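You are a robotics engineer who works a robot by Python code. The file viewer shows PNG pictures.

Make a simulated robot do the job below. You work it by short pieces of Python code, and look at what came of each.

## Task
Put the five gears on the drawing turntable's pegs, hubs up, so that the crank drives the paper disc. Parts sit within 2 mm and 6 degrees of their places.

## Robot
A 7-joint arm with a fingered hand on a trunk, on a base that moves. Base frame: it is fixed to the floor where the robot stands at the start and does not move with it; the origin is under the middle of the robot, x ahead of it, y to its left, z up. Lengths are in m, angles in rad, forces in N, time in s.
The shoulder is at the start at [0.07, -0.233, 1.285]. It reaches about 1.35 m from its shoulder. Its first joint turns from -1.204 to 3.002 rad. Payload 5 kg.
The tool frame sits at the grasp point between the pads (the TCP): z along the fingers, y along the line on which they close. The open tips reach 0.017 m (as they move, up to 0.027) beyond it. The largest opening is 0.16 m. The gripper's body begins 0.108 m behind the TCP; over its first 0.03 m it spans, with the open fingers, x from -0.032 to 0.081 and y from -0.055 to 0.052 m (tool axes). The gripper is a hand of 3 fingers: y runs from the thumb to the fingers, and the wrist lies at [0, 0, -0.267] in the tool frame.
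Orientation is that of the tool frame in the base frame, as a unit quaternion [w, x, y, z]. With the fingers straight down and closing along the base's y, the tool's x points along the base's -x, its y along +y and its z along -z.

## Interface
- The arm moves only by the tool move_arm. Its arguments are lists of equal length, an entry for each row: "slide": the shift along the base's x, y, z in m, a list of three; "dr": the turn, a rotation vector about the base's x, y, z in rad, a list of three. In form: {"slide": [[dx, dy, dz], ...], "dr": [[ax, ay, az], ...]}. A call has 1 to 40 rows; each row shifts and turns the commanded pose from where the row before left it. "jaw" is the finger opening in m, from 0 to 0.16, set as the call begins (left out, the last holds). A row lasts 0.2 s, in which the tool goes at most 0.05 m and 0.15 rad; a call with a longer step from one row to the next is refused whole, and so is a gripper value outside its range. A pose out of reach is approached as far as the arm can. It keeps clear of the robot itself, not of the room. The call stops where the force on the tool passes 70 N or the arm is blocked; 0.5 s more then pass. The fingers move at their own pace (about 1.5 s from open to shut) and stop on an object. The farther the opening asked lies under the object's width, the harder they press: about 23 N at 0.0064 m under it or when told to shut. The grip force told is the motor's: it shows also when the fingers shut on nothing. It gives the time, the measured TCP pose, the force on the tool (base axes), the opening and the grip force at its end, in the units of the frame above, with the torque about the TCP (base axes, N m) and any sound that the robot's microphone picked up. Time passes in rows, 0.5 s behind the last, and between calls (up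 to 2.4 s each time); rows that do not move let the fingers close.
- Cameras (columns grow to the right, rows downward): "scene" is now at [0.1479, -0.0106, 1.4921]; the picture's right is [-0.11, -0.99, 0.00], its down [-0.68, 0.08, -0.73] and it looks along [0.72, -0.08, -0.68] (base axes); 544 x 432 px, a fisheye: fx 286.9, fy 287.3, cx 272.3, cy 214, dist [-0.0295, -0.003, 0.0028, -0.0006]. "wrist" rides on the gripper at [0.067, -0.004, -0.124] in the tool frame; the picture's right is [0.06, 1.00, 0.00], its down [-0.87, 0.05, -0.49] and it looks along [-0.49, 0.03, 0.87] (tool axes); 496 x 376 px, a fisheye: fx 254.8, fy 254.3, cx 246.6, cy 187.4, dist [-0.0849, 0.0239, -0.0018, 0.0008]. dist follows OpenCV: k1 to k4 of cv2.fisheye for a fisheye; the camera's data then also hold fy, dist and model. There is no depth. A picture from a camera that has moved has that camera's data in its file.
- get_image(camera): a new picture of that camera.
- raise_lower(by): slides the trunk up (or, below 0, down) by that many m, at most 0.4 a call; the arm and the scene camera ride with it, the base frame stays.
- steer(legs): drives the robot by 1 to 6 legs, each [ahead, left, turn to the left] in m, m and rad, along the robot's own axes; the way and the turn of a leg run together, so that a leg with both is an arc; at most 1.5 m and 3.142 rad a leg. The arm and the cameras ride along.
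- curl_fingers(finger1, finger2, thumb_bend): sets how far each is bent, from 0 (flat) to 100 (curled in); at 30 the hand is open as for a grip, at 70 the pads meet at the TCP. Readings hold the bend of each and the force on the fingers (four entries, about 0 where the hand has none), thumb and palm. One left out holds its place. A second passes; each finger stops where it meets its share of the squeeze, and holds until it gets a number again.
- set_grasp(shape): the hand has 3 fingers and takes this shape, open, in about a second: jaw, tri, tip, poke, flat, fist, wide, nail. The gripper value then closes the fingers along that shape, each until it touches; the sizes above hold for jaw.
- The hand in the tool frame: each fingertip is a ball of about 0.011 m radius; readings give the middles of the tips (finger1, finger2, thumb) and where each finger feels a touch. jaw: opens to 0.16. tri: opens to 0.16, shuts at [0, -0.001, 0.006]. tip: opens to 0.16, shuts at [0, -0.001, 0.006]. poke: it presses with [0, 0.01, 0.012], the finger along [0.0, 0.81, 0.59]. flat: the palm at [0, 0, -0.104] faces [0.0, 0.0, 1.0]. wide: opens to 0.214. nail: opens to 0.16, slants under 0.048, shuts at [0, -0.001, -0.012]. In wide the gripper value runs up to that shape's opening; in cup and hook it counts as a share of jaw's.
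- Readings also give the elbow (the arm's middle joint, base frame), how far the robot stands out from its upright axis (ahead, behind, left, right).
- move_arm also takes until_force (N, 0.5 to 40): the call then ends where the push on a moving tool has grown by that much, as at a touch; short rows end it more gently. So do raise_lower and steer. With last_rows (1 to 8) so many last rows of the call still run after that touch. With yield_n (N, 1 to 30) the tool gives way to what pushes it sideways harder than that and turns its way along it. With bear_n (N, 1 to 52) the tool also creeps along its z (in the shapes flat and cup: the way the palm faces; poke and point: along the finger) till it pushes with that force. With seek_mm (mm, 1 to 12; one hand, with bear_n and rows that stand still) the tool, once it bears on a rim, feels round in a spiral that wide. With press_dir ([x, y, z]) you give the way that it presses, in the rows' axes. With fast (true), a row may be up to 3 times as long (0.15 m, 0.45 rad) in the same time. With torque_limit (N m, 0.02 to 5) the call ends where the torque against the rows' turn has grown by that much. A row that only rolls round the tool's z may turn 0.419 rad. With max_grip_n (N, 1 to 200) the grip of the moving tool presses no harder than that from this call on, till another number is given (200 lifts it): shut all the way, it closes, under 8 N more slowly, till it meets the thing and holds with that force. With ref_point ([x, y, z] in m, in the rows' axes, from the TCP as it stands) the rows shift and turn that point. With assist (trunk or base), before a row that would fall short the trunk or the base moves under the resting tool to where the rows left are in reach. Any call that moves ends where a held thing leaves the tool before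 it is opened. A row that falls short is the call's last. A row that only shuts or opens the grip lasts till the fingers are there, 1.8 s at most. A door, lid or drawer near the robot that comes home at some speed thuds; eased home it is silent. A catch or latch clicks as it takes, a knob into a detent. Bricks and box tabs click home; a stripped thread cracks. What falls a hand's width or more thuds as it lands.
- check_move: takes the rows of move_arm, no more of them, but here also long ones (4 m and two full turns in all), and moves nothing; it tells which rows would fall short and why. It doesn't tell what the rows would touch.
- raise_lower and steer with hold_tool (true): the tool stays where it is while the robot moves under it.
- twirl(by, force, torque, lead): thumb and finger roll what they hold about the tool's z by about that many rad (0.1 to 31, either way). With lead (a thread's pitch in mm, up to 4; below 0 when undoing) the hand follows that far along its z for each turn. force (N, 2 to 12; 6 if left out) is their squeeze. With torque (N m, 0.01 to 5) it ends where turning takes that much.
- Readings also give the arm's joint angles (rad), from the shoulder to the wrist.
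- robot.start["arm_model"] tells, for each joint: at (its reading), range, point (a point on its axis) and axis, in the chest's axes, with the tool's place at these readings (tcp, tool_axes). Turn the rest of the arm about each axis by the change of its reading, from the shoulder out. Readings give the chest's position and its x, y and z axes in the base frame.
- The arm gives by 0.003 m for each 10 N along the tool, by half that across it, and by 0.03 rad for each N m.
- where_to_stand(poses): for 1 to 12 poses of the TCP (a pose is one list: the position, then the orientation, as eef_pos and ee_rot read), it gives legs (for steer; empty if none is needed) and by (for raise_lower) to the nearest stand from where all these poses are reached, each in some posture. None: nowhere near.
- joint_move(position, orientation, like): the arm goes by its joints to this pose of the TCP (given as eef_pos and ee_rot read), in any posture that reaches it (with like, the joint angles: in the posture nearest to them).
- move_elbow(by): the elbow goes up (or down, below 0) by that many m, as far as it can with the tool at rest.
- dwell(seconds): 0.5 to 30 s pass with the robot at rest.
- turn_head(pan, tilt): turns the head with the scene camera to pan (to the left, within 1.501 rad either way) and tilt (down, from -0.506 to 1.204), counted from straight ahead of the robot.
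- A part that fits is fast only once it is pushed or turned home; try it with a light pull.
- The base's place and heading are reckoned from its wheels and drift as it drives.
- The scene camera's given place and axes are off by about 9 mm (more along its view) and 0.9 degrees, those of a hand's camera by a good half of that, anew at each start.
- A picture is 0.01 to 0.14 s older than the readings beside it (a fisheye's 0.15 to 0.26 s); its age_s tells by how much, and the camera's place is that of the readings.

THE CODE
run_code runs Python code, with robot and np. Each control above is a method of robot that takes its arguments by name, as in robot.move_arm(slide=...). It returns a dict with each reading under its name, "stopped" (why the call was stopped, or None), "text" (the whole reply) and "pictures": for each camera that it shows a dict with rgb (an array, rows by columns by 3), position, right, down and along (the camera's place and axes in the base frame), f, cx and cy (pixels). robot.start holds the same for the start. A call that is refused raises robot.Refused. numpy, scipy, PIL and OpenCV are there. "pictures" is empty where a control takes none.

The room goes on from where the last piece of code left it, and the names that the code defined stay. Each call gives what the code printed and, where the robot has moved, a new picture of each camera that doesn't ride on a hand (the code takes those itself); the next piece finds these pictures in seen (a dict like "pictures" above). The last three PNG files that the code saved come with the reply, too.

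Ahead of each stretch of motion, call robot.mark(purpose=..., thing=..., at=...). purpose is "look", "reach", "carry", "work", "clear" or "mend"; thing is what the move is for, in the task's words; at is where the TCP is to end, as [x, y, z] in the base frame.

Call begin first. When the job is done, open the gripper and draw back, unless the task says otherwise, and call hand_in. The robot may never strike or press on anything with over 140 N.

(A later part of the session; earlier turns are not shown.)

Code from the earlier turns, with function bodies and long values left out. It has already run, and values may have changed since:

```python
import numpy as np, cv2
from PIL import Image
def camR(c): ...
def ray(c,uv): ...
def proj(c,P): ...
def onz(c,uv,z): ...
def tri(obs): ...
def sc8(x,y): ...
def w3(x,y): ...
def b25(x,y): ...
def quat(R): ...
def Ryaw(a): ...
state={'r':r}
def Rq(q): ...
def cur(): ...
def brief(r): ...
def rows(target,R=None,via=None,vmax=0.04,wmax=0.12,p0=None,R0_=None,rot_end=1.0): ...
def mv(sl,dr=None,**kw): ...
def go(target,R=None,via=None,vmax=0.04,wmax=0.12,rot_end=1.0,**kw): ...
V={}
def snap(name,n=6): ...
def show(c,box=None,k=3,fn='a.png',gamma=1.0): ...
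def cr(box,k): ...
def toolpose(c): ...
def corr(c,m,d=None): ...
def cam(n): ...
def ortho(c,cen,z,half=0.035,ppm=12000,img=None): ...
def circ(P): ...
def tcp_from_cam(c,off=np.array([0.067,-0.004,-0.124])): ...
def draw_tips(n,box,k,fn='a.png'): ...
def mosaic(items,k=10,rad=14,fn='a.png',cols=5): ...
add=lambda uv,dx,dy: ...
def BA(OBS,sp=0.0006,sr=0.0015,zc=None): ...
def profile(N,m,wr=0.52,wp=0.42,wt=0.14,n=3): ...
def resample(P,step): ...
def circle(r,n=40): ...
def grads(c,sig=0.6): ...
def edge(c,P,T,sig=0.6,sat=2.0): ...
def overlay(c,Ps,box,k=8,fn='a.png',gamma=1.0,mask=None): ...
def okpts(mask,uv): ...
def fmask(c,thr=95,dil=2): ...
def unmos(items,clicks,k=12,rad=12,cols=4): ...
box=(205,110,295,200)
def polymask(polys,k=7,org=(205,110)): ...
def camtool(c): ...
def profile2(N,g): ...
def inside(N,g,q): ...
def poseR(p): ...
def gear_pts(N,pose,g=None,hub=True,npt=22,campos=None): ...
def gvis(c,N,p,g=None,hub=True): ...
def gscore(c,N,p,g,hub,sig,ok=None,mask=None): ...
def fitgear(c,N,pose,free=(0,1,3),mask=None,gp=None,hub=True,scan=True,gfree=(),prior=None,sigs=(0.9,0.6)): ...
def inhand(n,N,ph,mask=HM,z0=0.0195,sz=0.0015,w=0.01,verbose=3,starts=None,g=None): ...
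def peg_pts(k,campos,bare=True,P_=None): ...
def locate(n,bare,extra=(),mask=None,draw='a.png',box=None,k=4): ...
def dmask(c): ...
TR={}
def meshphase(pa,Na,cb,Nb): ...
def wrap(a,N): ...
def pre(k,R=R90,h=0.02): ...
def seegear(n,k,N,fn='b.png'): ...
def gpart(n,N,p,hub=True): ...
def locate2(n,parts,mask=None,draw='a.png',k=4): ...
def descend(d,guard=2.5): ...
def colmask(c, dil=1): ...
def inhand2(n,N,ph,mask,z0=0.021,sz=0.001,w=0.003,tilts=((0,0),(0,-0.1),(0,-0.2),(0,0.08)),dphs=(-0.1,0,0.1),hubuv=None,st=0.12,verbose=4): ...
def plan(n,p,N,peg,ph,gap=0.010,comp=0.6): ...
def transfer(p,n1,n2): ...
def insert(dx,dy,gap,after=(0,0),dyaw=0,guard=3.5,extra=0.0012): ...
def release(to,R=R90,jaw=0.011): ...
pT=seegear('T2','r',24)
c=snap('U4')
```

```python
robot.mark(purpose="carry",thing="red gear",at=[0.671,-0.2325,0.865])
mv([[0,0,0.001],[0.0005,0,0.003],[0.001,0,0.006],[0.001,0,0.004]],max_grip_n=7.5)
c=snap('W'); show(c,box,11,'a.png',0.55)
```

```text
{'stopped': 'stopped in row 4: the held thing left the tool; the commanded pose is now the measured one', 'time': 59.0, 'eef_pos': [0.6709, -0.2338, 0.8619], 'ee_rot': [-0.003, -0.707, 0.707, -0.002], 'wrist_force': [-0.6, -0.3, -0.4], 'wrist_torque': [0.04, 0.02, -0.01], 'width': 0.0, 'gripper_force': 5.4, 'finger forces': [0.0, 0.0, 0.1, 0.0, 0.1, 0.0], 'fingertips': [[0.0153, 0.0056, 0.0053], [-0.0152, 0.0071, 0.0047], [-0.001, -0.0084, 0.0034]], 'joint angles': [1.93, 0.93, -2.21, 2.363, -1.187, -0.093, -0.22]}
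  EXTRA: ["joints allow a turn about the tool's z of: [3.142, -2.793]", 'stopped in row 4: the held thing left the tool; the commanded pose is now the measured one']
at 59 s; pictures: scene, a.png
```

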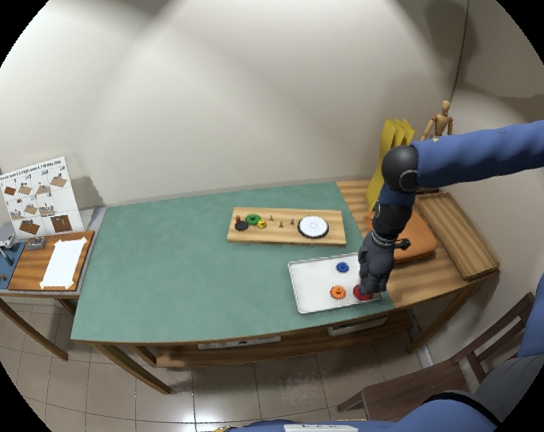

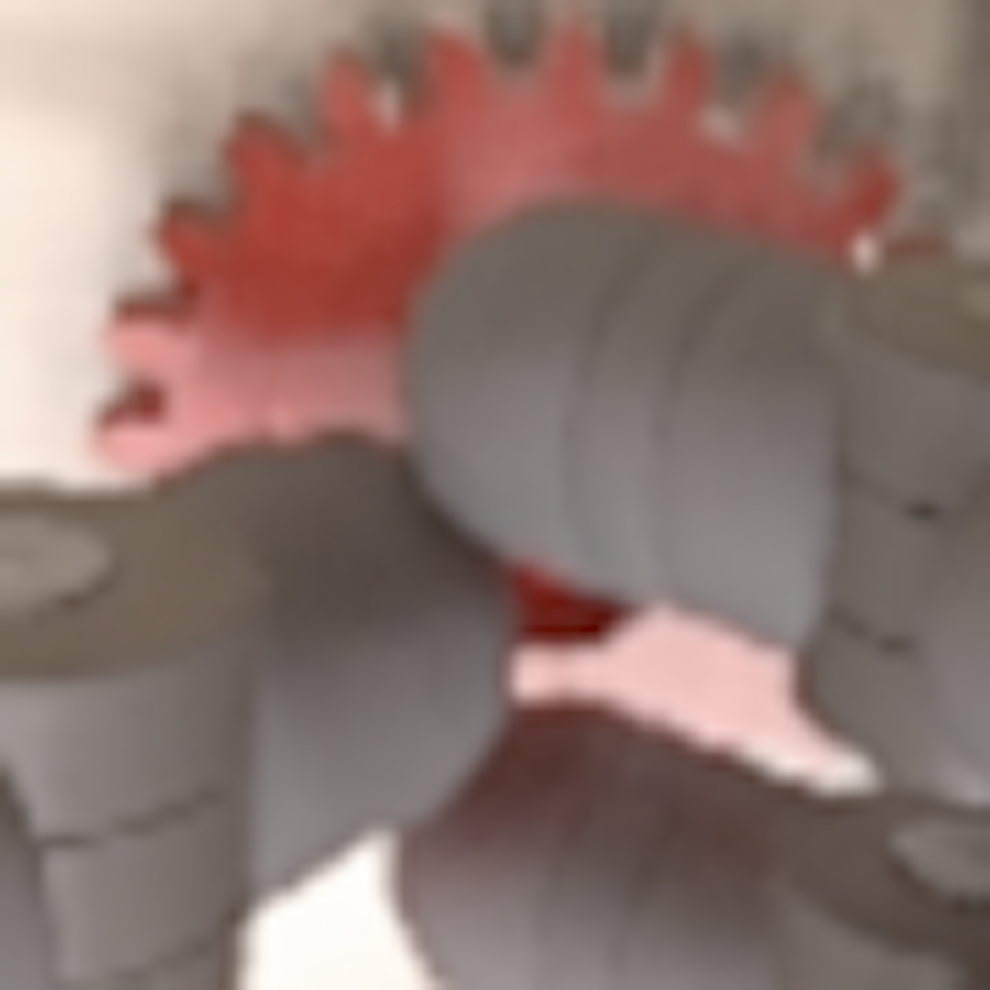

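```python
robot.mark(purpose="mend",thing="red gear",at=[0.671,-0.2335,0.851])
pT=seegear('W','r',24)
```

```text
z fixed [ 0.6666 -0.2328  0.8304  0.0347  0.      0.    ] 0.477 tool [0.0019 0.0064 0.0331]
z free  [ 0.6666 -0.2326  0.8299  0.0335  0.      0.    ] 0.477 tool [0.0017 0.0064 0.0336] tcp by cam [ 0.673  -0.2311  0.8635]
at 59 s; pictures: b.png
```

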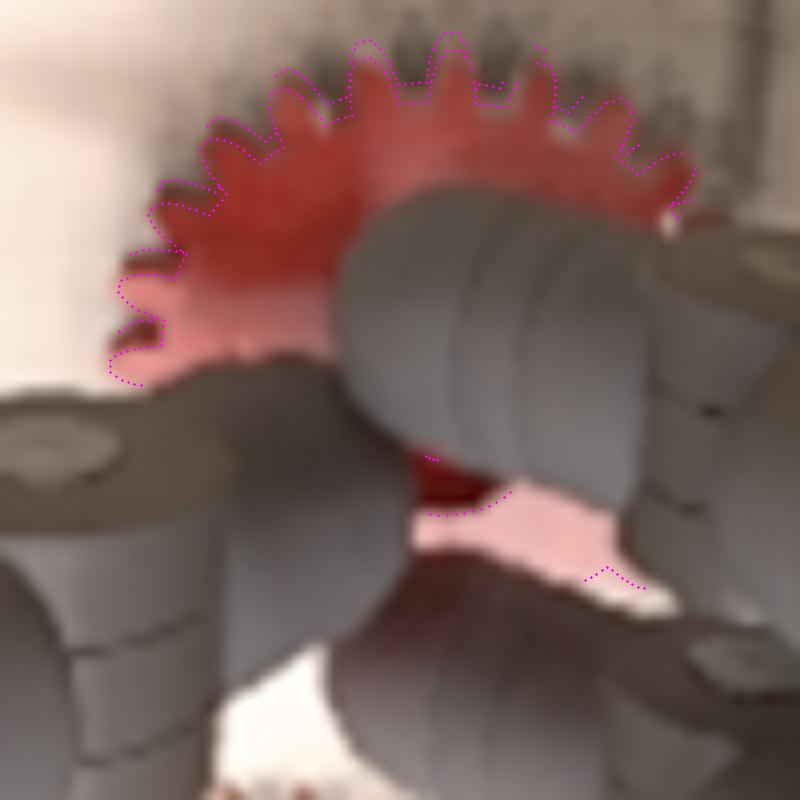

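```python
TR['r']=pT[0]
r=mv([[-0.0012,-0.0004,0],[-0.0012,-0.0004,0],[0,0,-0.002],[0,0,-0.003],[0,0,-0.003],[0,0,-0.0015]]+[[0,0,-0.001]]*6,jaw=0.012,until_force=2.5)
c=snap('T3'); show(c,(170,100,340,220),8,'a.png')
pT=seegear('T3','r',24)
```

```text
{'stopped': "stopped in row 9: the force on the tool changed by as much as was asked; the commanded pose now lies on the row's line, as far along as the tool got", 'time': 61.3, 'eef_pos': [0.6698, -0.2337, 0.8514], 'ee_rot': [-0.003, -0.707, 0.707, -0.002], 'wrist_force': [0.4, -0.5, 0.3], 'wrist_torque': [0.02, 0.0, 0.02], 'width': 0.012, 'gripper_force': 0.0, 'finger forces': [0.2, 0.1, 0.1, 0.1, 0.8, 0.0], 'fingertips': [[0.0146, 0.0161, 0.0077], [-0.015, 0.0167, 0.0056], [0.0005, -0.018, 0.0051]], 'joint angles': [1.909, 0.932, -2.213, 2.361, -1.18, -0.115, -0.225]}
  EXTRA: ['touch: [-, -, [-0.0053, -0.0202, 0.0189]]', "joints allow a turn about the tool's z of: [3.142, -2.793]", "stopped in row 9: the force on the tool changed by as much as was asked; the commanded pose now lies on the row's line, as far along as the tool got"]
z fixed [ 0.6666 -0.2331  0.8304  0.0045  0.      0.    ] 0.595 tool [0.0001 0.0031 0.0219]
z free  [ 0.6665 -0.2327  0.8294  0.0036  0.      0.    ] 0.597 tool [-0.0002  0.0031  0.0228] tcp by cam [ 0.6697 -0.2331  0.8523]
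at 61 s; pictures: scene, a.png, b.png
```

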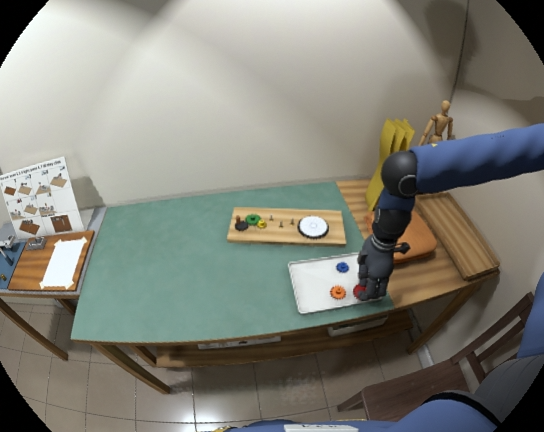

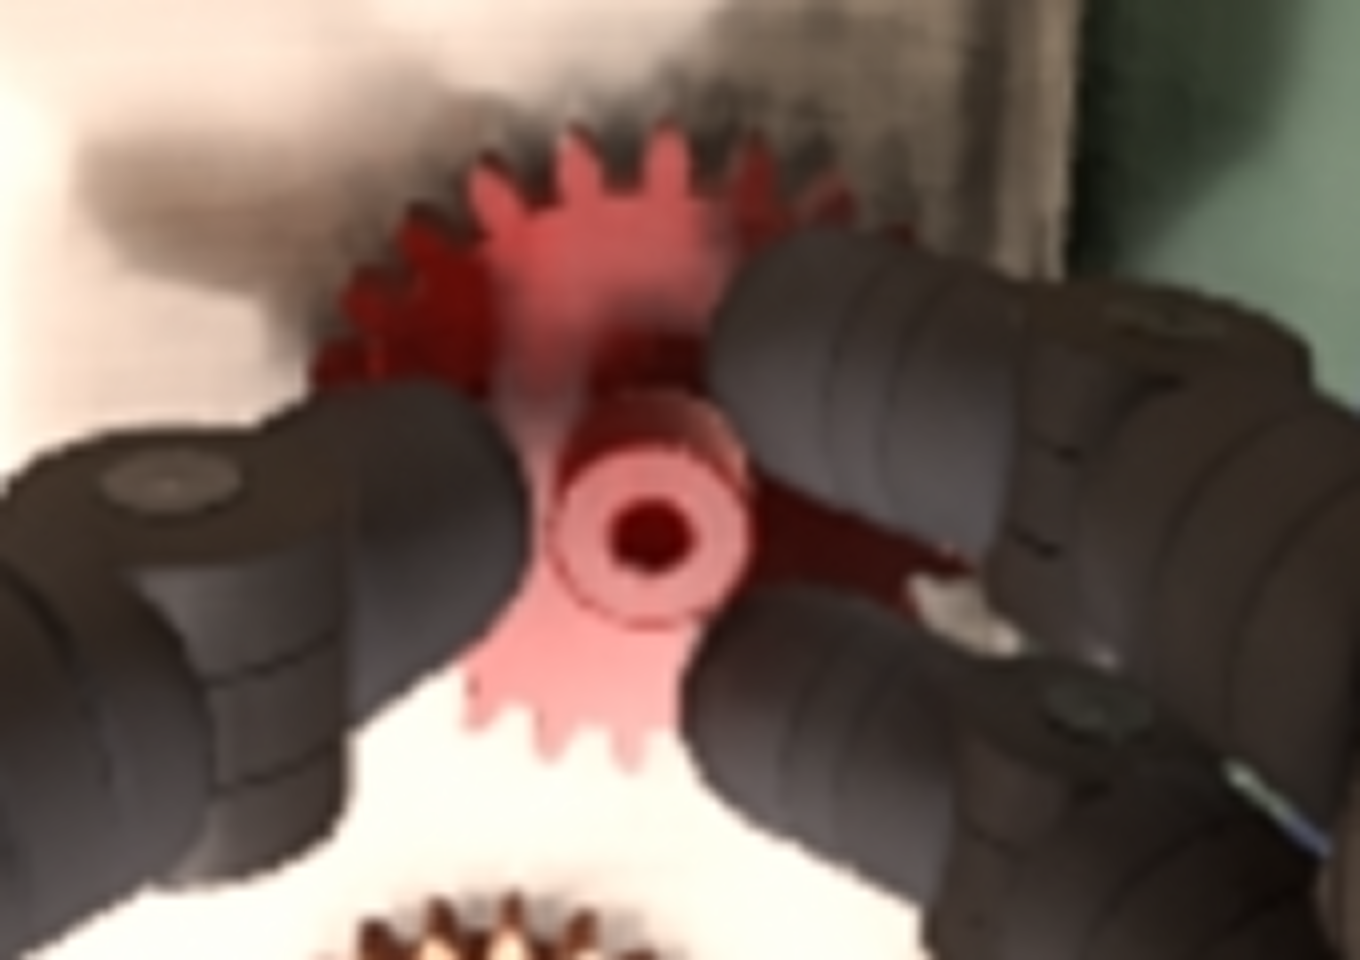

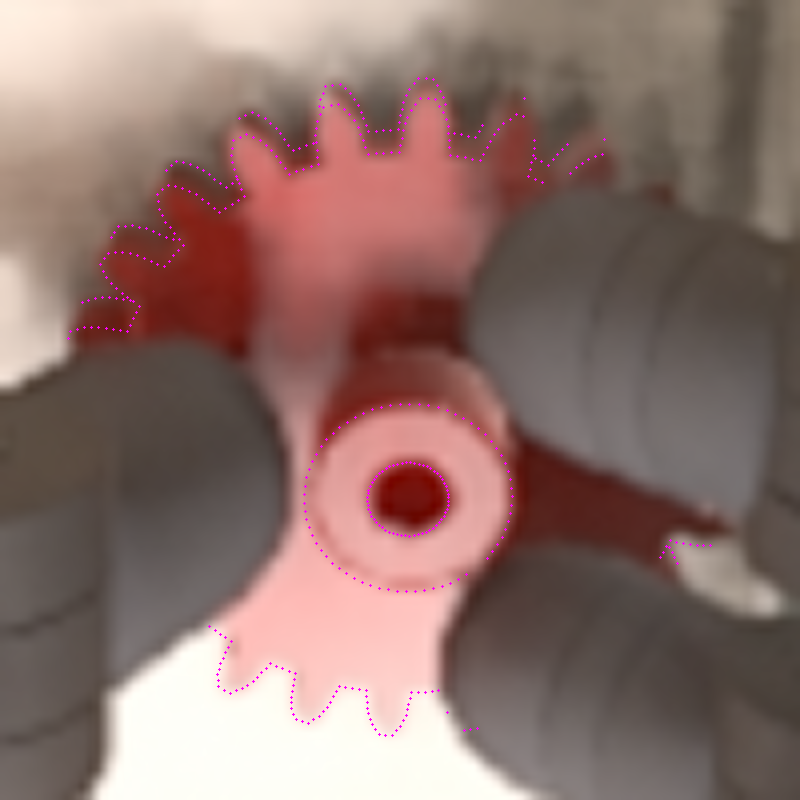

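```python
robot.mark(purpose="reach",thing="red gear",at=[0.6698,-0.233,0.8495])
mv([[0,0.0005,-0.0006],[0,0,-0.0007],[0,0,-0.0007]]+[[0,0,0]]*3,jaw=0.003,max_grip_n=11)
c=snap('U5'); show(c,(170,100,340,220),8,'a.png')
```

```text
{'stopped': None, 'time': 62.6, 'eef_pos': [0.6701, -0.2331, 0.8504], 'ee_rot': [-0.003, -0.707, 0.707, -0.001], 'wrist_force': [1.7, -0.2, 2.7], 'wrist_torque': [0.03, 0.03, 0.03], 'width': 0.0021, 'gripper_force': 10.8, 'finger forces': [2.6, 8.6, 0.1, 0.1, 8.2, 0.0], 'fingertips': [[0.0149, 0.0058, 0.004], [-0.0151, 0.0112, 0.0051], [0.0002, -0.0119, 0.0047]], 'joint angles': [1.908, 0.932, -2.213, 2.36, -1.178, -0.115, -0.227]}
  EXTRA: ['mean force: [0.93, 0.0, 2.75]', 'touch: [[0.0075, 0.0051, 0.0067], [-0.0116, 0.0078, 0.0092], [-0.0007, -0.0031, 0.0056]]', "joints allow a turn about the tool's z of: [3.142, -2.793]"]
at 63 s; pictures: scene, a.png
```

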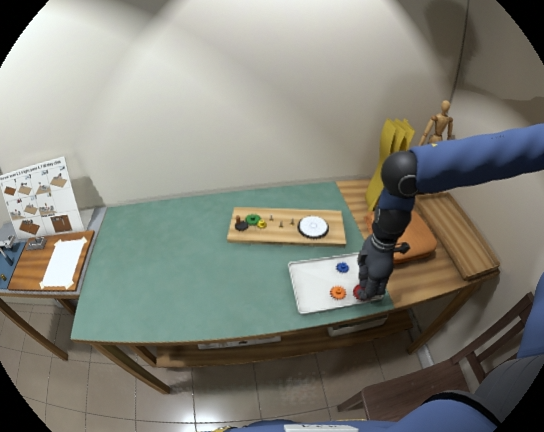

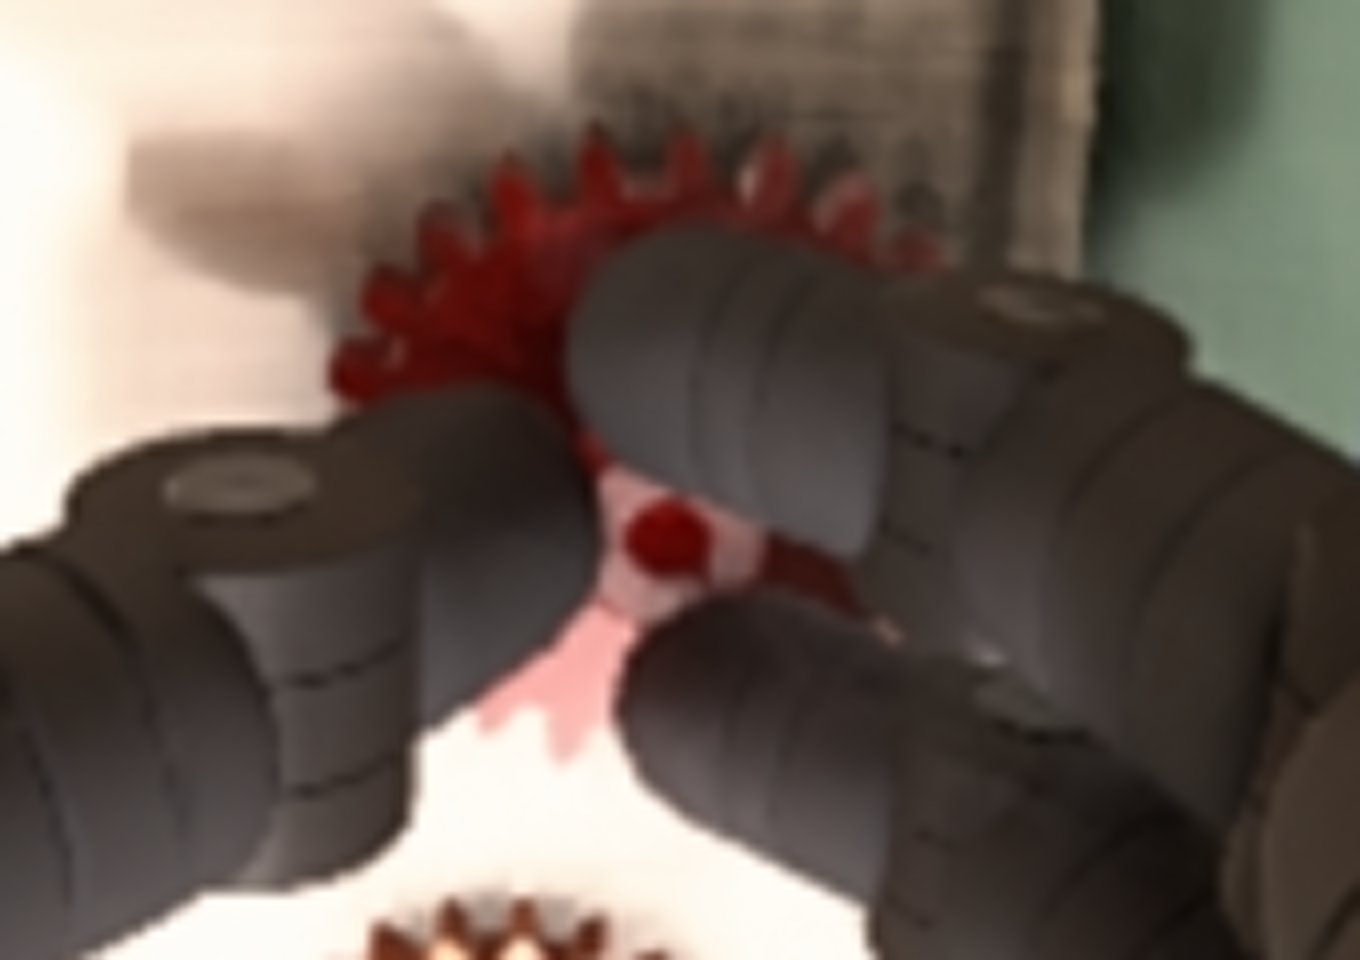

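```python
for n in ['E','F2','G','H','I','J','M','N','O','U','U4','W','T3','U5']:
    r_=V[n]['r']; print(n,r_['bend'],r_['width'],r_['gripper_force'],r_['finger forces'],[f[1:] for f in r_['fingertips']],r_.get('touch'))
Image.fromarray(np.vstack([np.hstack([show(V[n],(225,130,285,190),10,None,0.5) for n in row]) for row in (('H','N'),('U4','U5'))])).save('a.png')
```

```text
E [66.0, 66.0, 66.0] 0.0212 5.2 [0.0, 0.0, 0.1, 0.0, 0.9, 0.1] [[0.0206, 0.0055], [0.0204, 0.0058], [-0.018, 0.0038]] [None, None, [-0.0024, -0.0206, 0.0182]]
F2 [70.0, 69.0, 66.0] 0.0078 6.9 [1.9, 0.0, 0.0, 0.0, 2.8, 0.0] [[0.0093, 0.0054], [0.0127, 0.0063], [-0.0192, 0.0047]] [[0.009, 0.0058, 0.013], None, [-0.0003, -0.0215, 0.0202]]
G [71.0, 71.0, 67.0] 0.0041 8.4 [4.1, 3.8, 0.0, 0.0, 4.4, 0.0] [[0.0074, 0.0058], [0.0085, 0.0048], [-0.0154, 0.0024]] [[0.0081, 0.0037, 0.0057], [-0.0074, 0.0052, 0.0055], [0.0004, -0.0053, 0.0049]]
H [71.0, 71.0, 67.0] 0.0041 8.7 [4.2, 4.0, 0.0, 0.0, 4.4, 0.0] [[0.0074, 0.0058], [0.0085, 0.0048], [-0.0154, 0.0024]] [[0.0085, 0.0038, 0.0062], [-0.007, 0.0053, 0.0057], [-0.0001, -0.0044, 0.0057]]
I [71.0, 71.0, 68.0] 0.0025 8.0 [5.4, 4.6, 0.0, 0.1, 5.5, 0.1] [[0.0062, 0.0061], [0.0071, 0.0052], [-0.0154, 0.0024]] [[0.0085, 0.0024, 0.0058], [-0.0074, 0.0034, 0.0058], [0.0001, -0.006, 0.0066]]
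J [71.0, 71.0, 68.0] 0.0015 11.8 [6.9, 6.9, 0.0, 0.0, 8.5, 0.0] [[0.0062, 0.0061], [0.006, 0.0048], [-0.014, 0.0036]] [[0.0077, 0.003, 0.0076], [-0.0082, 0.0031, 0.0071], [0.0009, -0.005, 0.0071]]
M [66.0, 66.0, 66.0] 0.0165 0.0 [0.0, 0.1, 0.0, 0.0, 0.0, 0.1] [[0.0192, 0.007], [0.0194, 0.0064], [-0.0197, 0.0052]] None
N [70.0, 70.0, 69.0] 0.0041 9.6 [4.8, 5.1, 0.0, 0.1, 6.7, 0.0] [[0.0109, 0.0059], [0.0111, 0.0065], [-0.0106, 0.0043]] [[0.0068, 0.0075, 0.0053], [-0.0083, 0.0077, 0.0055], [-0.0002, -0.0027, 0.0057]]
O [70.0, 70.0, 69.0] 0.0041 10.2 [4.8, 4.9, 0.0, 0.1, 6.5, 0.1] [[0.0109, 0.0059], [0.0111, 0.0065], [-0.0106, 0.0043]] [[0.0068, 0.0079, 0.0043], [-0.0073, 0.008, 0.0064], [-0.0002, -0.0024, 0.0045]]
U [72.0, 70.0, 71.0] 0.0002 7.1 [3.5, 6.4, 0.0, 0.0, 6.2, 0.0] [[0.0064, 0.0055], [0.0111, 0.0057], [-0.0102, 0.0035]] [[0.0072, 0.0059, 0.0092], [-0.0085, 0.008, 0.0092], [-0.0022, -0.0017, 0.0087]]
U4 [72.0, 70.0, 69.0] 0.0023 6.8 [3.6, 7.2, 0.1, 0.0, 6.9, 0.0] [[0.0068, 0.0045], [0.0096, 0.0057], [-0.0123, 0.0042]] [[0.0069, 0.0058, 0.0067], [-0.0081, 0.0072, 0.0065], [-0.0016, -0.0031, 0.007]]
W [72.0, 71.0, 71.0] 0.0 5.4 [0.0, 0.0, 0.1, 0.0, 0.1, 0.0] [[0.0056, 0.0053], [0.0071, 0.0047], [-0.0084, 0.0034]] None
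T3 [67.0, 67.0, 67.0] 0.012 0.0 [0.2, 0.1, 0.1, 0.1, 0.8, 0.0] [[0.0161, 0.0077], [0.0167, 0.0056], [-0.018, 0.0051]] [None, None, [-0.0053, -0.0202, 0.0189]]
U5 [72.0, 70.0, 69.0] 0.0021 10.8 [2.6, 8.6, 0.1, 0.1, 8.2, 0.0] [[0.0058, 0.004], [0.0112, 0.0051], [-0.0119, 0.0047]] [[0.0075, 0.0051, 0.0067], [-0.0116, 0.0078, 0.0092], [-0.0007, -0.0031, 0.0056]]
at 63 s; pictures: a.png
```

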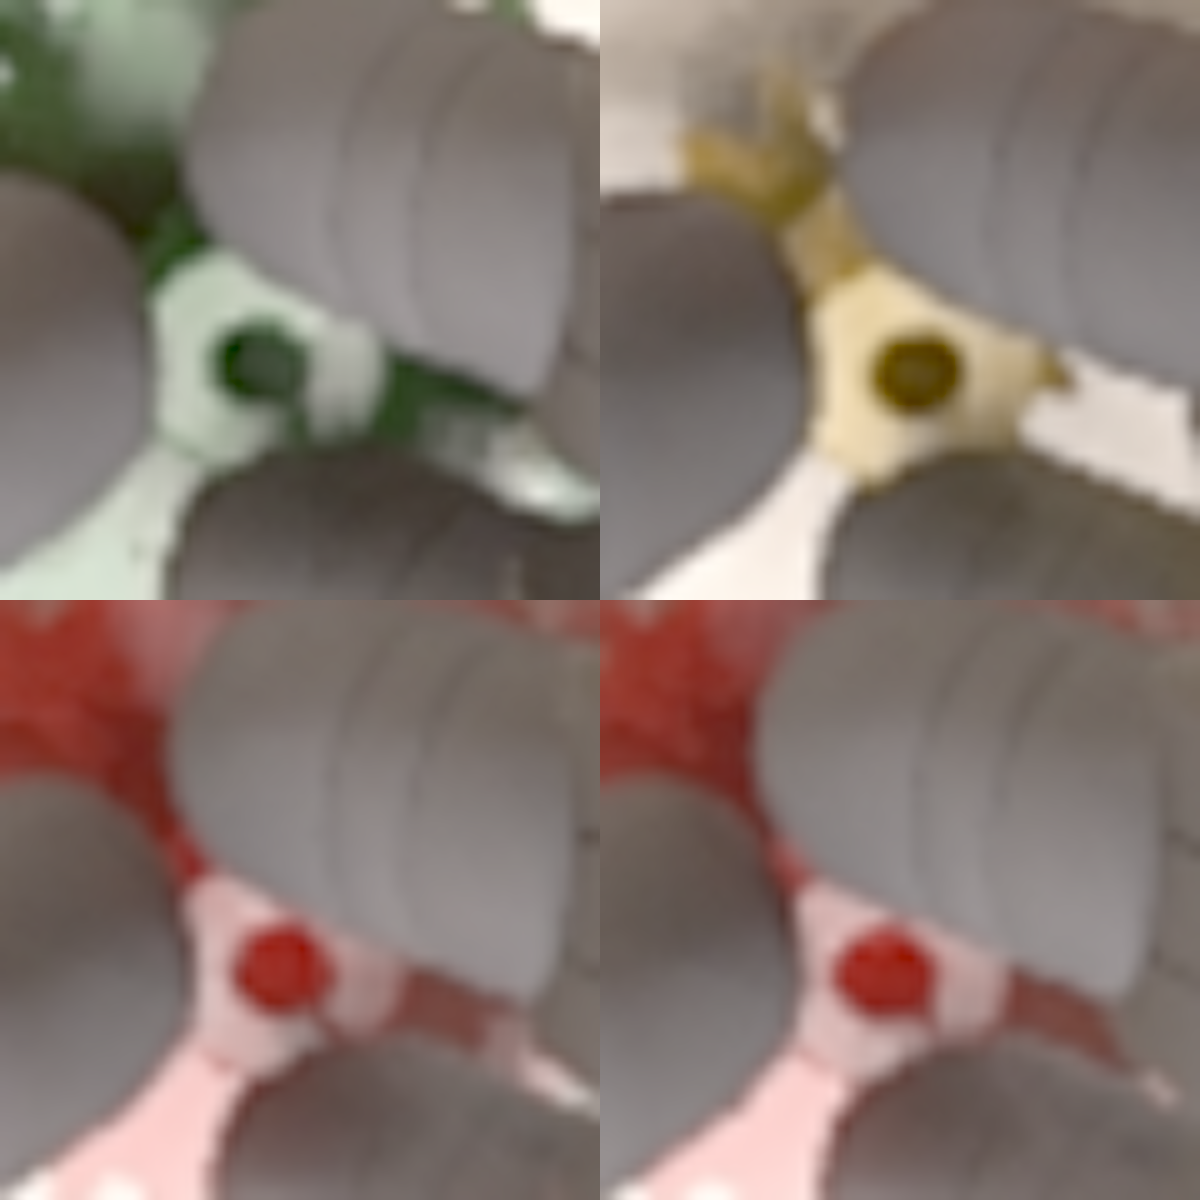

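```python
robot.mark(purpose="mend",thing="red gear",at=[0.670,-0.233,0.850])
def curl(**kw):
    r=robot.curl_fingers(**kw); state['r']=r; brief(r); print(r['bend']); return r
curl(finger1=69.7,finger2=69.7,thumb_bend=68.0)
c=snap('U6'); show(c,(170,100,340,220),8,'a.png',0.7)
```

```text
{'stopped': None, 'time': 63.5, 'eef_pos': [0.6703, -0.233, 0.8508], 'ee_rot': [-0.003, -0.707, 0.707, -0.002], 'wrist_force': [1.4, -0.2, 5.1], 'wrist_torque': [-0.03, 0.03, 0.0], 'width': 0.0165, 'gripper_force': 3.1, 'finger forces': [4.4, 1.7, 0.0, 0.1, 0.0, 0.0], 'fingertips': [[0.0152, 0.0123, 0.008], [-0.015, 0.0145, 0.0064], [-0.0008, -0.0155, 0.0036]], 'joint angles': [1.908, 0.93, -2.213, 2.358, -1.18, -0.113, -0.227]}
  EXTRA: ['mean force: [1.1, -0.31, 4.15]', 'touch: [[0.0111, 0.0101, 0.0171], [-0.019, 0.0128, 0.0193], -]']
[69.0, 68.0, 67.0]
at 64 s; pictures: scene, a.png
```

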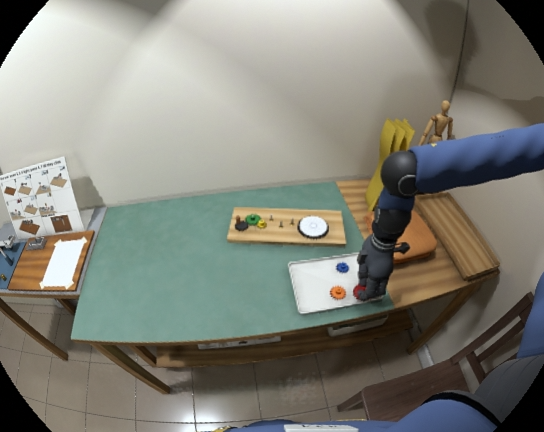

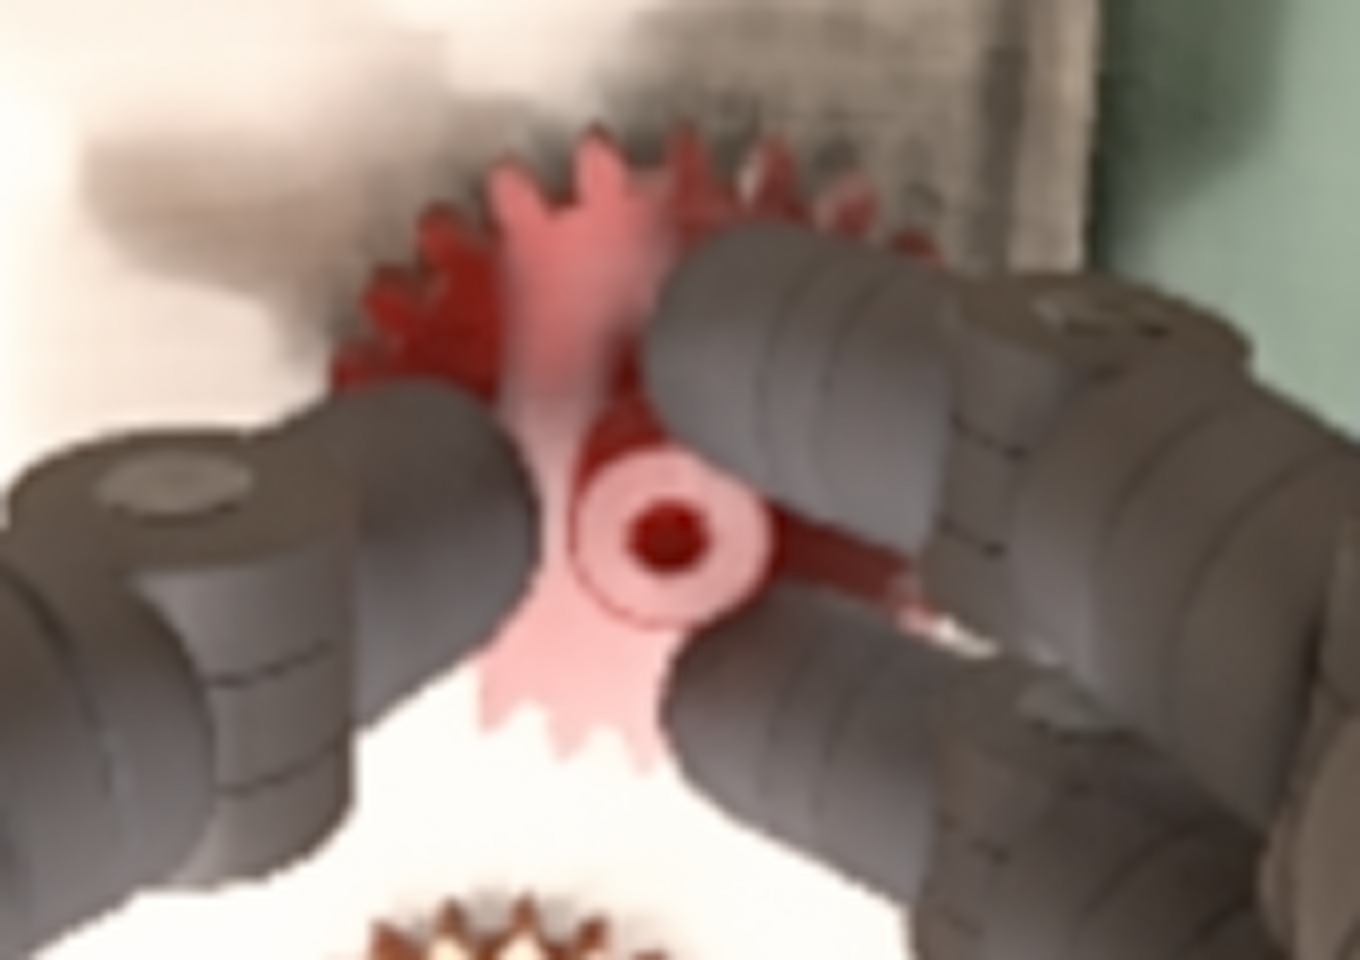

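```python
curl(finger1=70.6,finger2=70.9,thumb_bend=70.3)
c=snap('U7'); show(c,(170,100,340,220),8,'a.png',0.7)
```

```text
{'stopped': None, 'time': 64.8, 'eef_pos': [0.6697, -0.2339, 0.8518], 'ee_rot': [0.002, 0.707, -0.707, 0.002], 'wrist_force': [-0.2, -0.8, 6.2], 'wrist_torque': [0.09, 0.04, 0.03], 'width': 0.0119, 'gripper_force': 5.7, 'finger forces': [1.6, 7.4, 0.1, 0.0, 2.3, 0.0], 'fingertips': [[0.0146, 0.0089, 0.0063], [-0.015, 0.0134, 0.0069], [-0.0002, -0.0129, 0.0046]], 'joint angles': [1.909, 0.932, -2.211, 2.36, -1.18, -0.113, -0.227]}
  EXTRA: ['mean force: [0.76, -0.84, 7.09]', 'touch: [[0.0072, 0.0084, 0.0076], [-0.0146, 0.0093, 0.0158], [-0.0008, -0.0027, 0.0082]]']
[70.0, 69.0, 70.0]
at 65 s; pictures: scene, a.png
```

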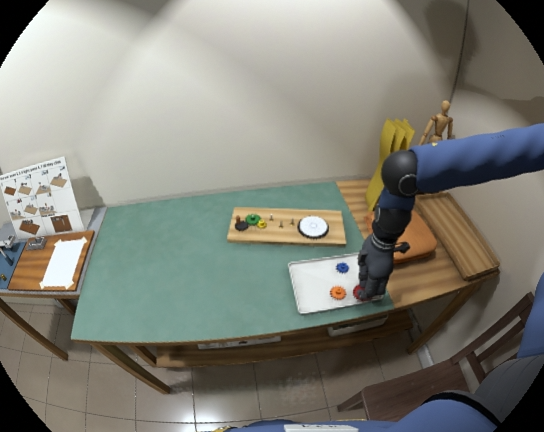

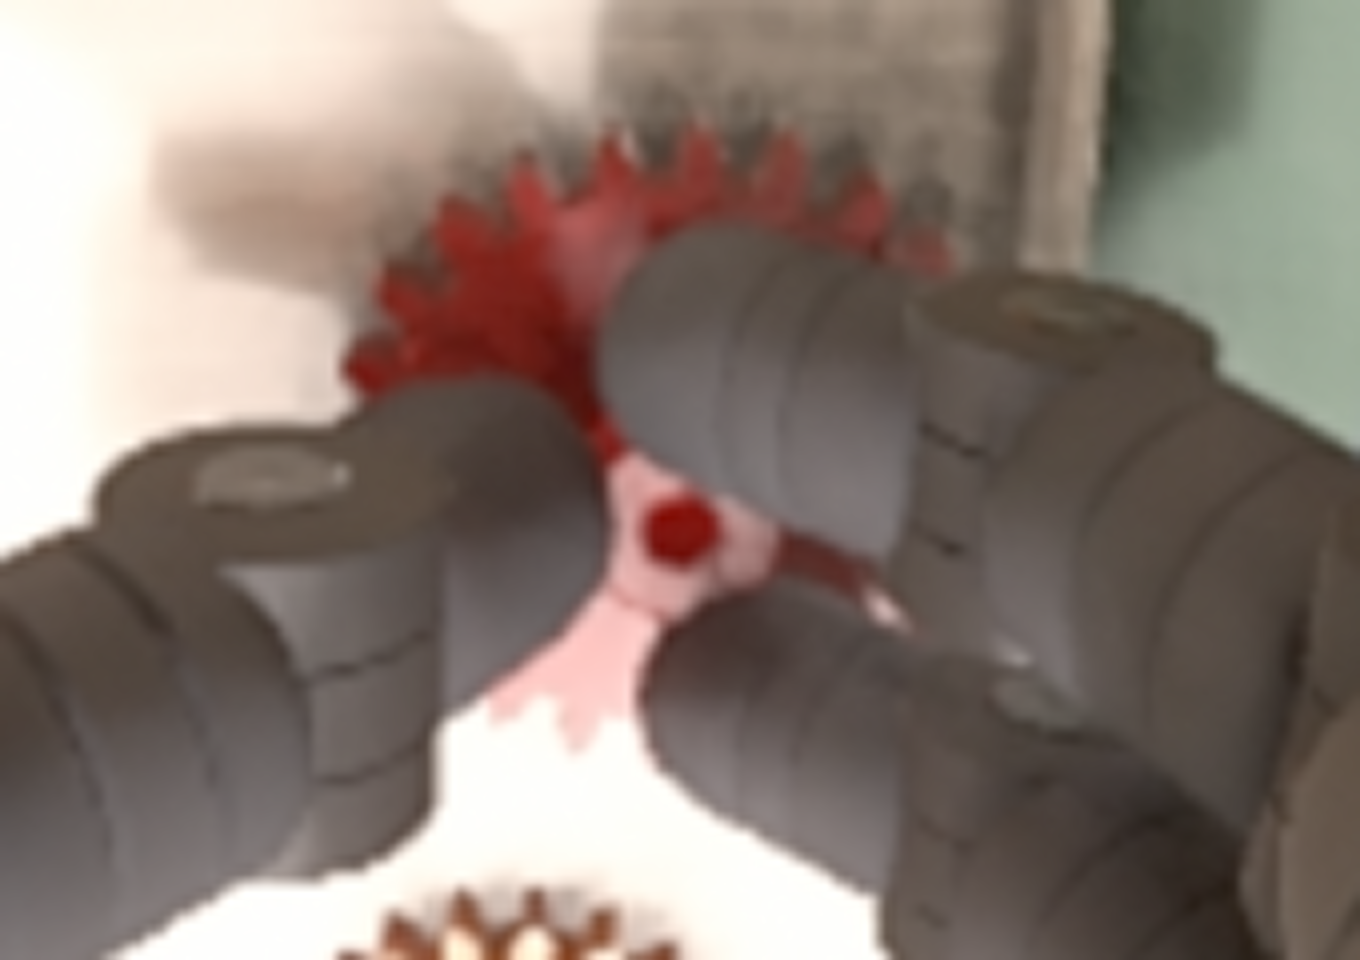

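```python
curl(finger1=70.8,finger2=71.0,thumb_bend=68.2)
mv([[0,0,0.0008],[0,0,0.0008],[0,0,0],[0,0,0]])
print(state['r']['bend'])
c=snap('U8'); show(c,(170,100,340,220),8,'a.png',0.7)
```

```text
{'stopped': None, 'time': 66.1, 'eef_pos': [0.6699, -0.2337, 0.8516], 'ee_rot': [-0.001, -0.707, 0.707, -0.003], 'wrist_force': [1.6, -1.7, 6.4], 'wrist_torque': [-0.03, -0.14, -0.06], 'width': 0.0175, 'gripper_force': 7.1, 'finger forces': [1.0, 2.8, 0.0, 0.0, 9.7, 0.1], 'fingertips': [[0.0153, 0.0115, 0.0071], [-0.0154, 0.0146, 0.0064], [0.0002, -0.0157, 0.0058]], 'joint angles': [1.909, 0.932, -2.211, 2.36, -1.18, -0.117, -0.225]}
  EXTRA: ['mean force: [-0.09, -0.26, 5.59]', 'touch: [[0.0063, 0.0084, 0.0063], [-0.0132, 0.0106, 0.013], [-0.0029, -0.0194, 0.0199]]']
[69.0, 68.0, 69.0]
{'stopped': None, 'time': 67.0, 'eef_pos': [0.6698, -0.2336, 0.8517], 'ee_rot': [-0.002, -0.707, 0.708, -0.003], 'wrist_force': [1.5, -0.3, 2.4], 'wrist_torque': [0.0, -0.08, -0.03], 'width': 0.0169, 'gripper_force': 6.5, 'finger forces': [1.4, 3.0, 0.0, 0.0, 7.8, 0.0], 'fingertips': [[0.0147, 0.0122, 0.0065], [-0.0154, 0.0146, 0.0064], [0.0002, -0.0157, 0.0058]], 'joint angles': [1.909, 0.932, -2.211, 2.361, -1.18, -0.117, -0.222]}
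  EXTRA: ['mean force: [1.62, -0.74, 3.04]', 'touch: [[0.0054, 0.0085, 0.0068], [-0.014, 0.0104, 0.0138], [-0.0031, -0.0191, 0.02]]', "joints allow a turn about the tool's z of: [3.142, -2.793]"]
[69.0, 68.0, 69.0]
at 67 s; pictures: scene, a.png
```

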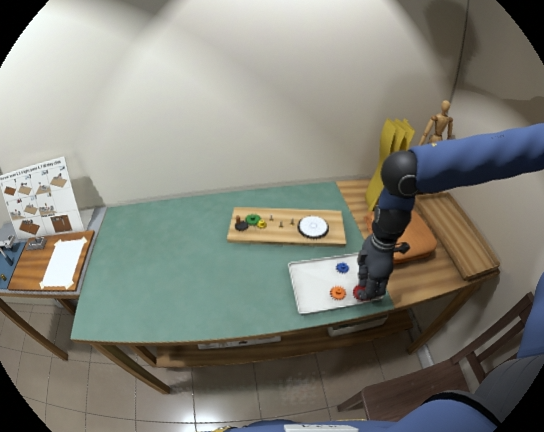

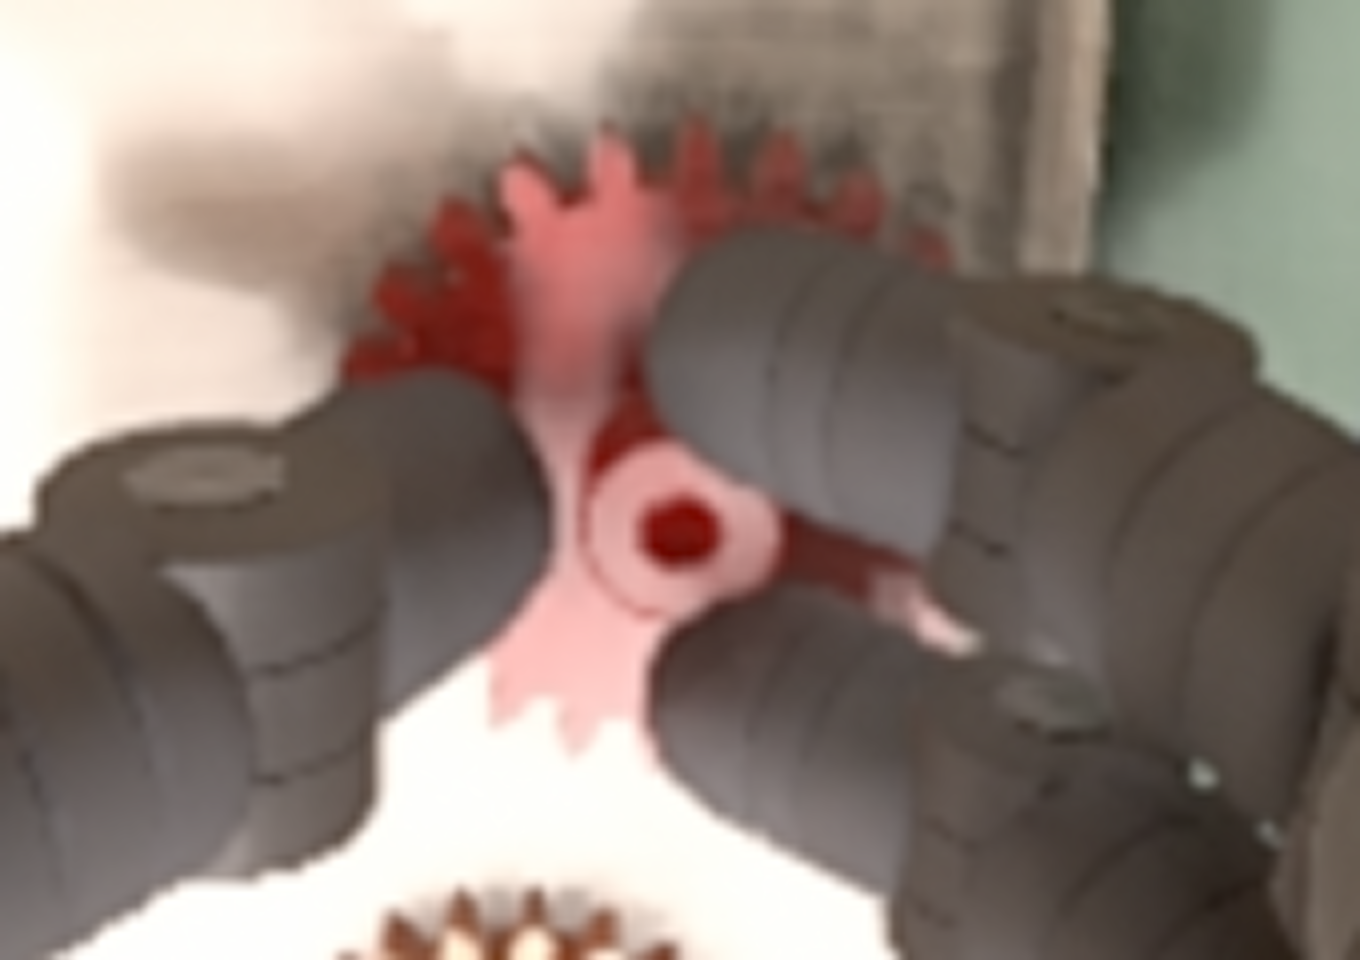

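```python
mv([[-0.0005,0.0004,0.0008],[-0.0005,0.0003,0],[0,0,0]],jaw=0.011,max_grip_n=4)
c=snap('T4'); show(c,(170,100,340,220),8,'a.png',0.7)
pT=seegear('T4','r',24)
```

```text
{'stopped': None, 'time': 68.2, 'eef_pos': [0.6682, -0.2317, 0.8506], 'ee_rot': [0.003, 0.708, -0.706, 0.002], 'wrist_force': [-0.1, -0.5, 0.7], 'wrist_torque': [0.03, 0.01, 0.0], 'width': 0.0109, 'gripper_force': 0.0, 'finger forces': [0.1, 0.5, 0.1, 0.1, 0.5, 0.1], 'fingertips': [[0.015, 0.0157, 0.0068], [-0.0147, 0.0177, 0.0068], [0.0003, -0.0193, 0.0062]], 'joint angles': [1.908, 0.929, -2.21, 2.361, -1.182, -0.113, -0.22]}
  EXTRA: ['touch: [-, [-0.0178, 0.0145, 0.0191], [-0.0064, -0.0222, 0.0202]]', "joints allow a turn about the tool's z of: [3.142, -2.793]"]
z fixed [ 0.6659 -0.2316  0.8304  0.042   0.      0.    ] 0.598 tool [0.0013 0.002  0.0225]
z free  [ 0.6659 -0.231   0.829   0.0416  0.      0.    ] 0.599 tool [0.0007 0.002  0.0239] tcp by cam [ 0.6679 -0.2303  0.8529]
at 68 s; pictures: scene, a.png, b.png
```

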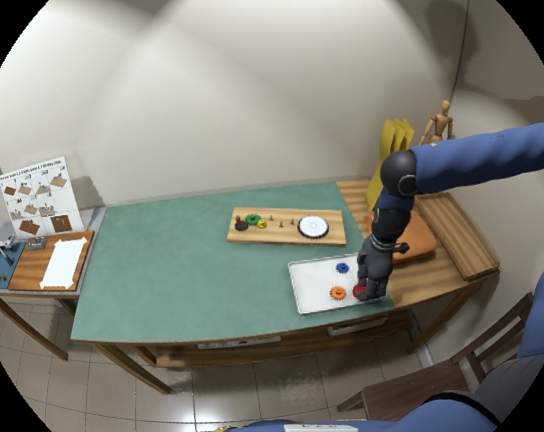

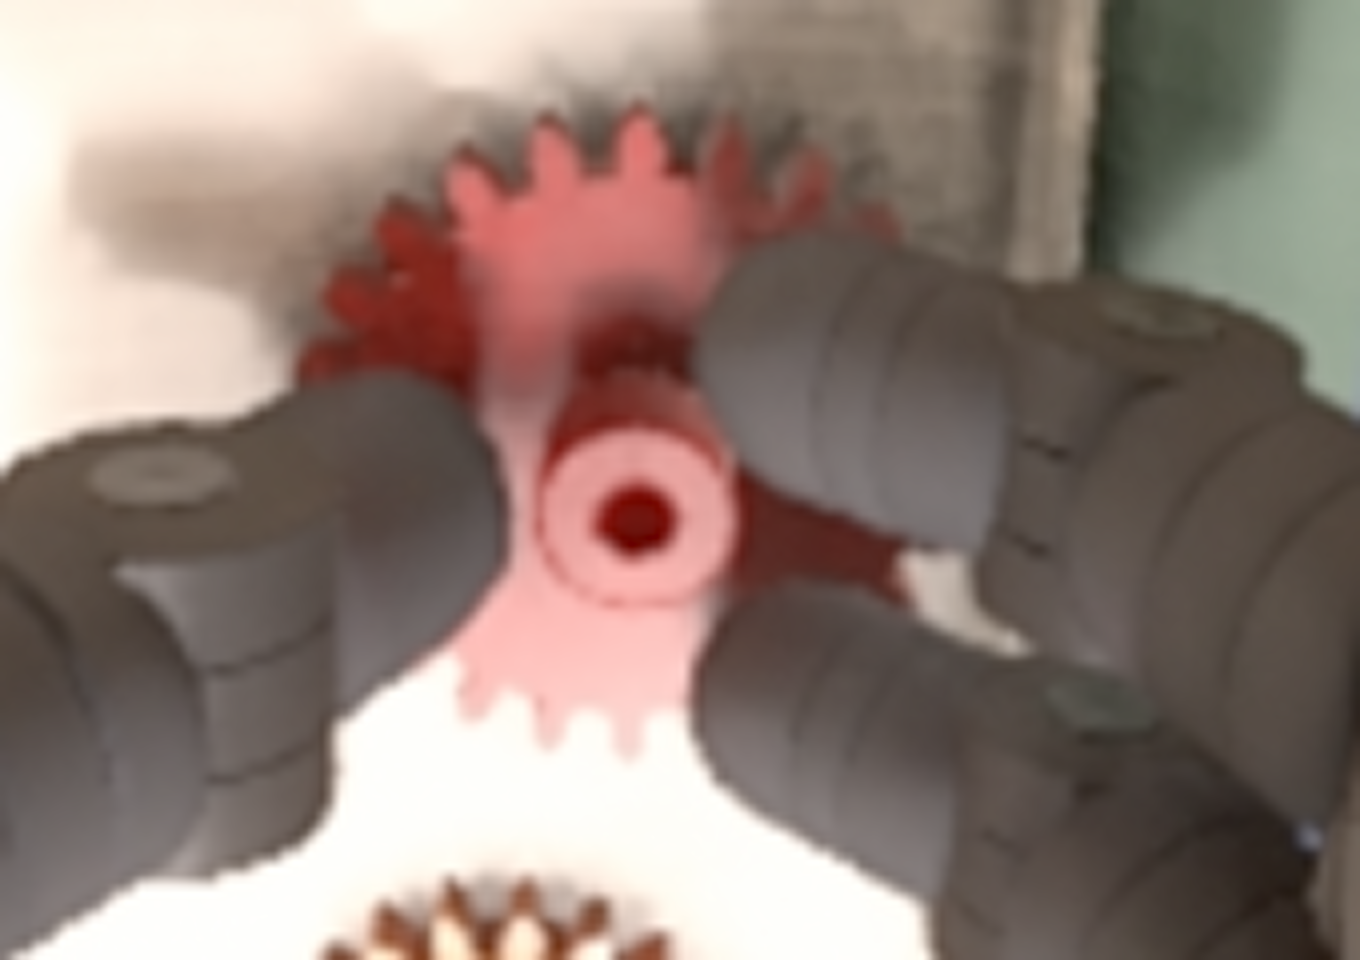

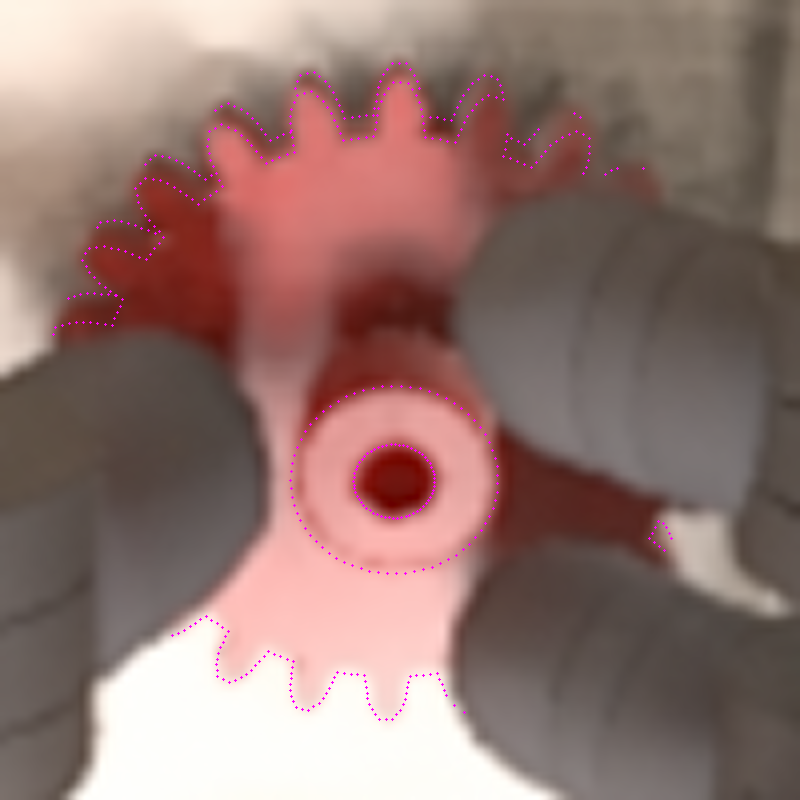

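```python
robot.mark(purpose="reach",thing="red gear",at=[0.6685,-0.2317,0.849])
mv([[0,0,0]]*4,jaw=0.0,max_grip_n=4); print(state['r']['bend'])
c=snap('U9'); show(c,(170,100,340,220),8,'a.png',0.7)
```

```text
{'stopped': None, 'time': 69.3, 'eef_pos': [0.6684, -0.2317, 0.8504], 'ee_rot': [0.003, 0.708, -0.706, 0.002], 'wrist_force': [-0.2, -0.3, 0.3], 'wrist_torque': [0.0, 0.03, -0.02], 'width': 0.0034, 'gripper_force': 2.9, 'finger forces': [1.4, 1.9, 0.0, 0.1, 2.5, 0.0], 'fingertips': [[0.0144, 0.0106, 0.0051], [-0.0157, 0.0115, 0.0074], [0.0002, -0.015, 0.0052]], 'joint angles': [1.908, 0.929, -2.21, 2.361, -1.182, -0.113, -0.22]}
  EXTRA: ['mean force: [0.25, 0.05, 0.36]', 'touch: [[0.0072, 0.0077, 0.0066], [-0.0084, 0.0062, 0.0075], [-0.0007, -0.0038, 0.0069]]', "joints allow a turn about the tool's z of: [3.142, -2.793]"]
[70.0, 69.0, 69.0]
at 69 s; pictures: scene, a.png
```

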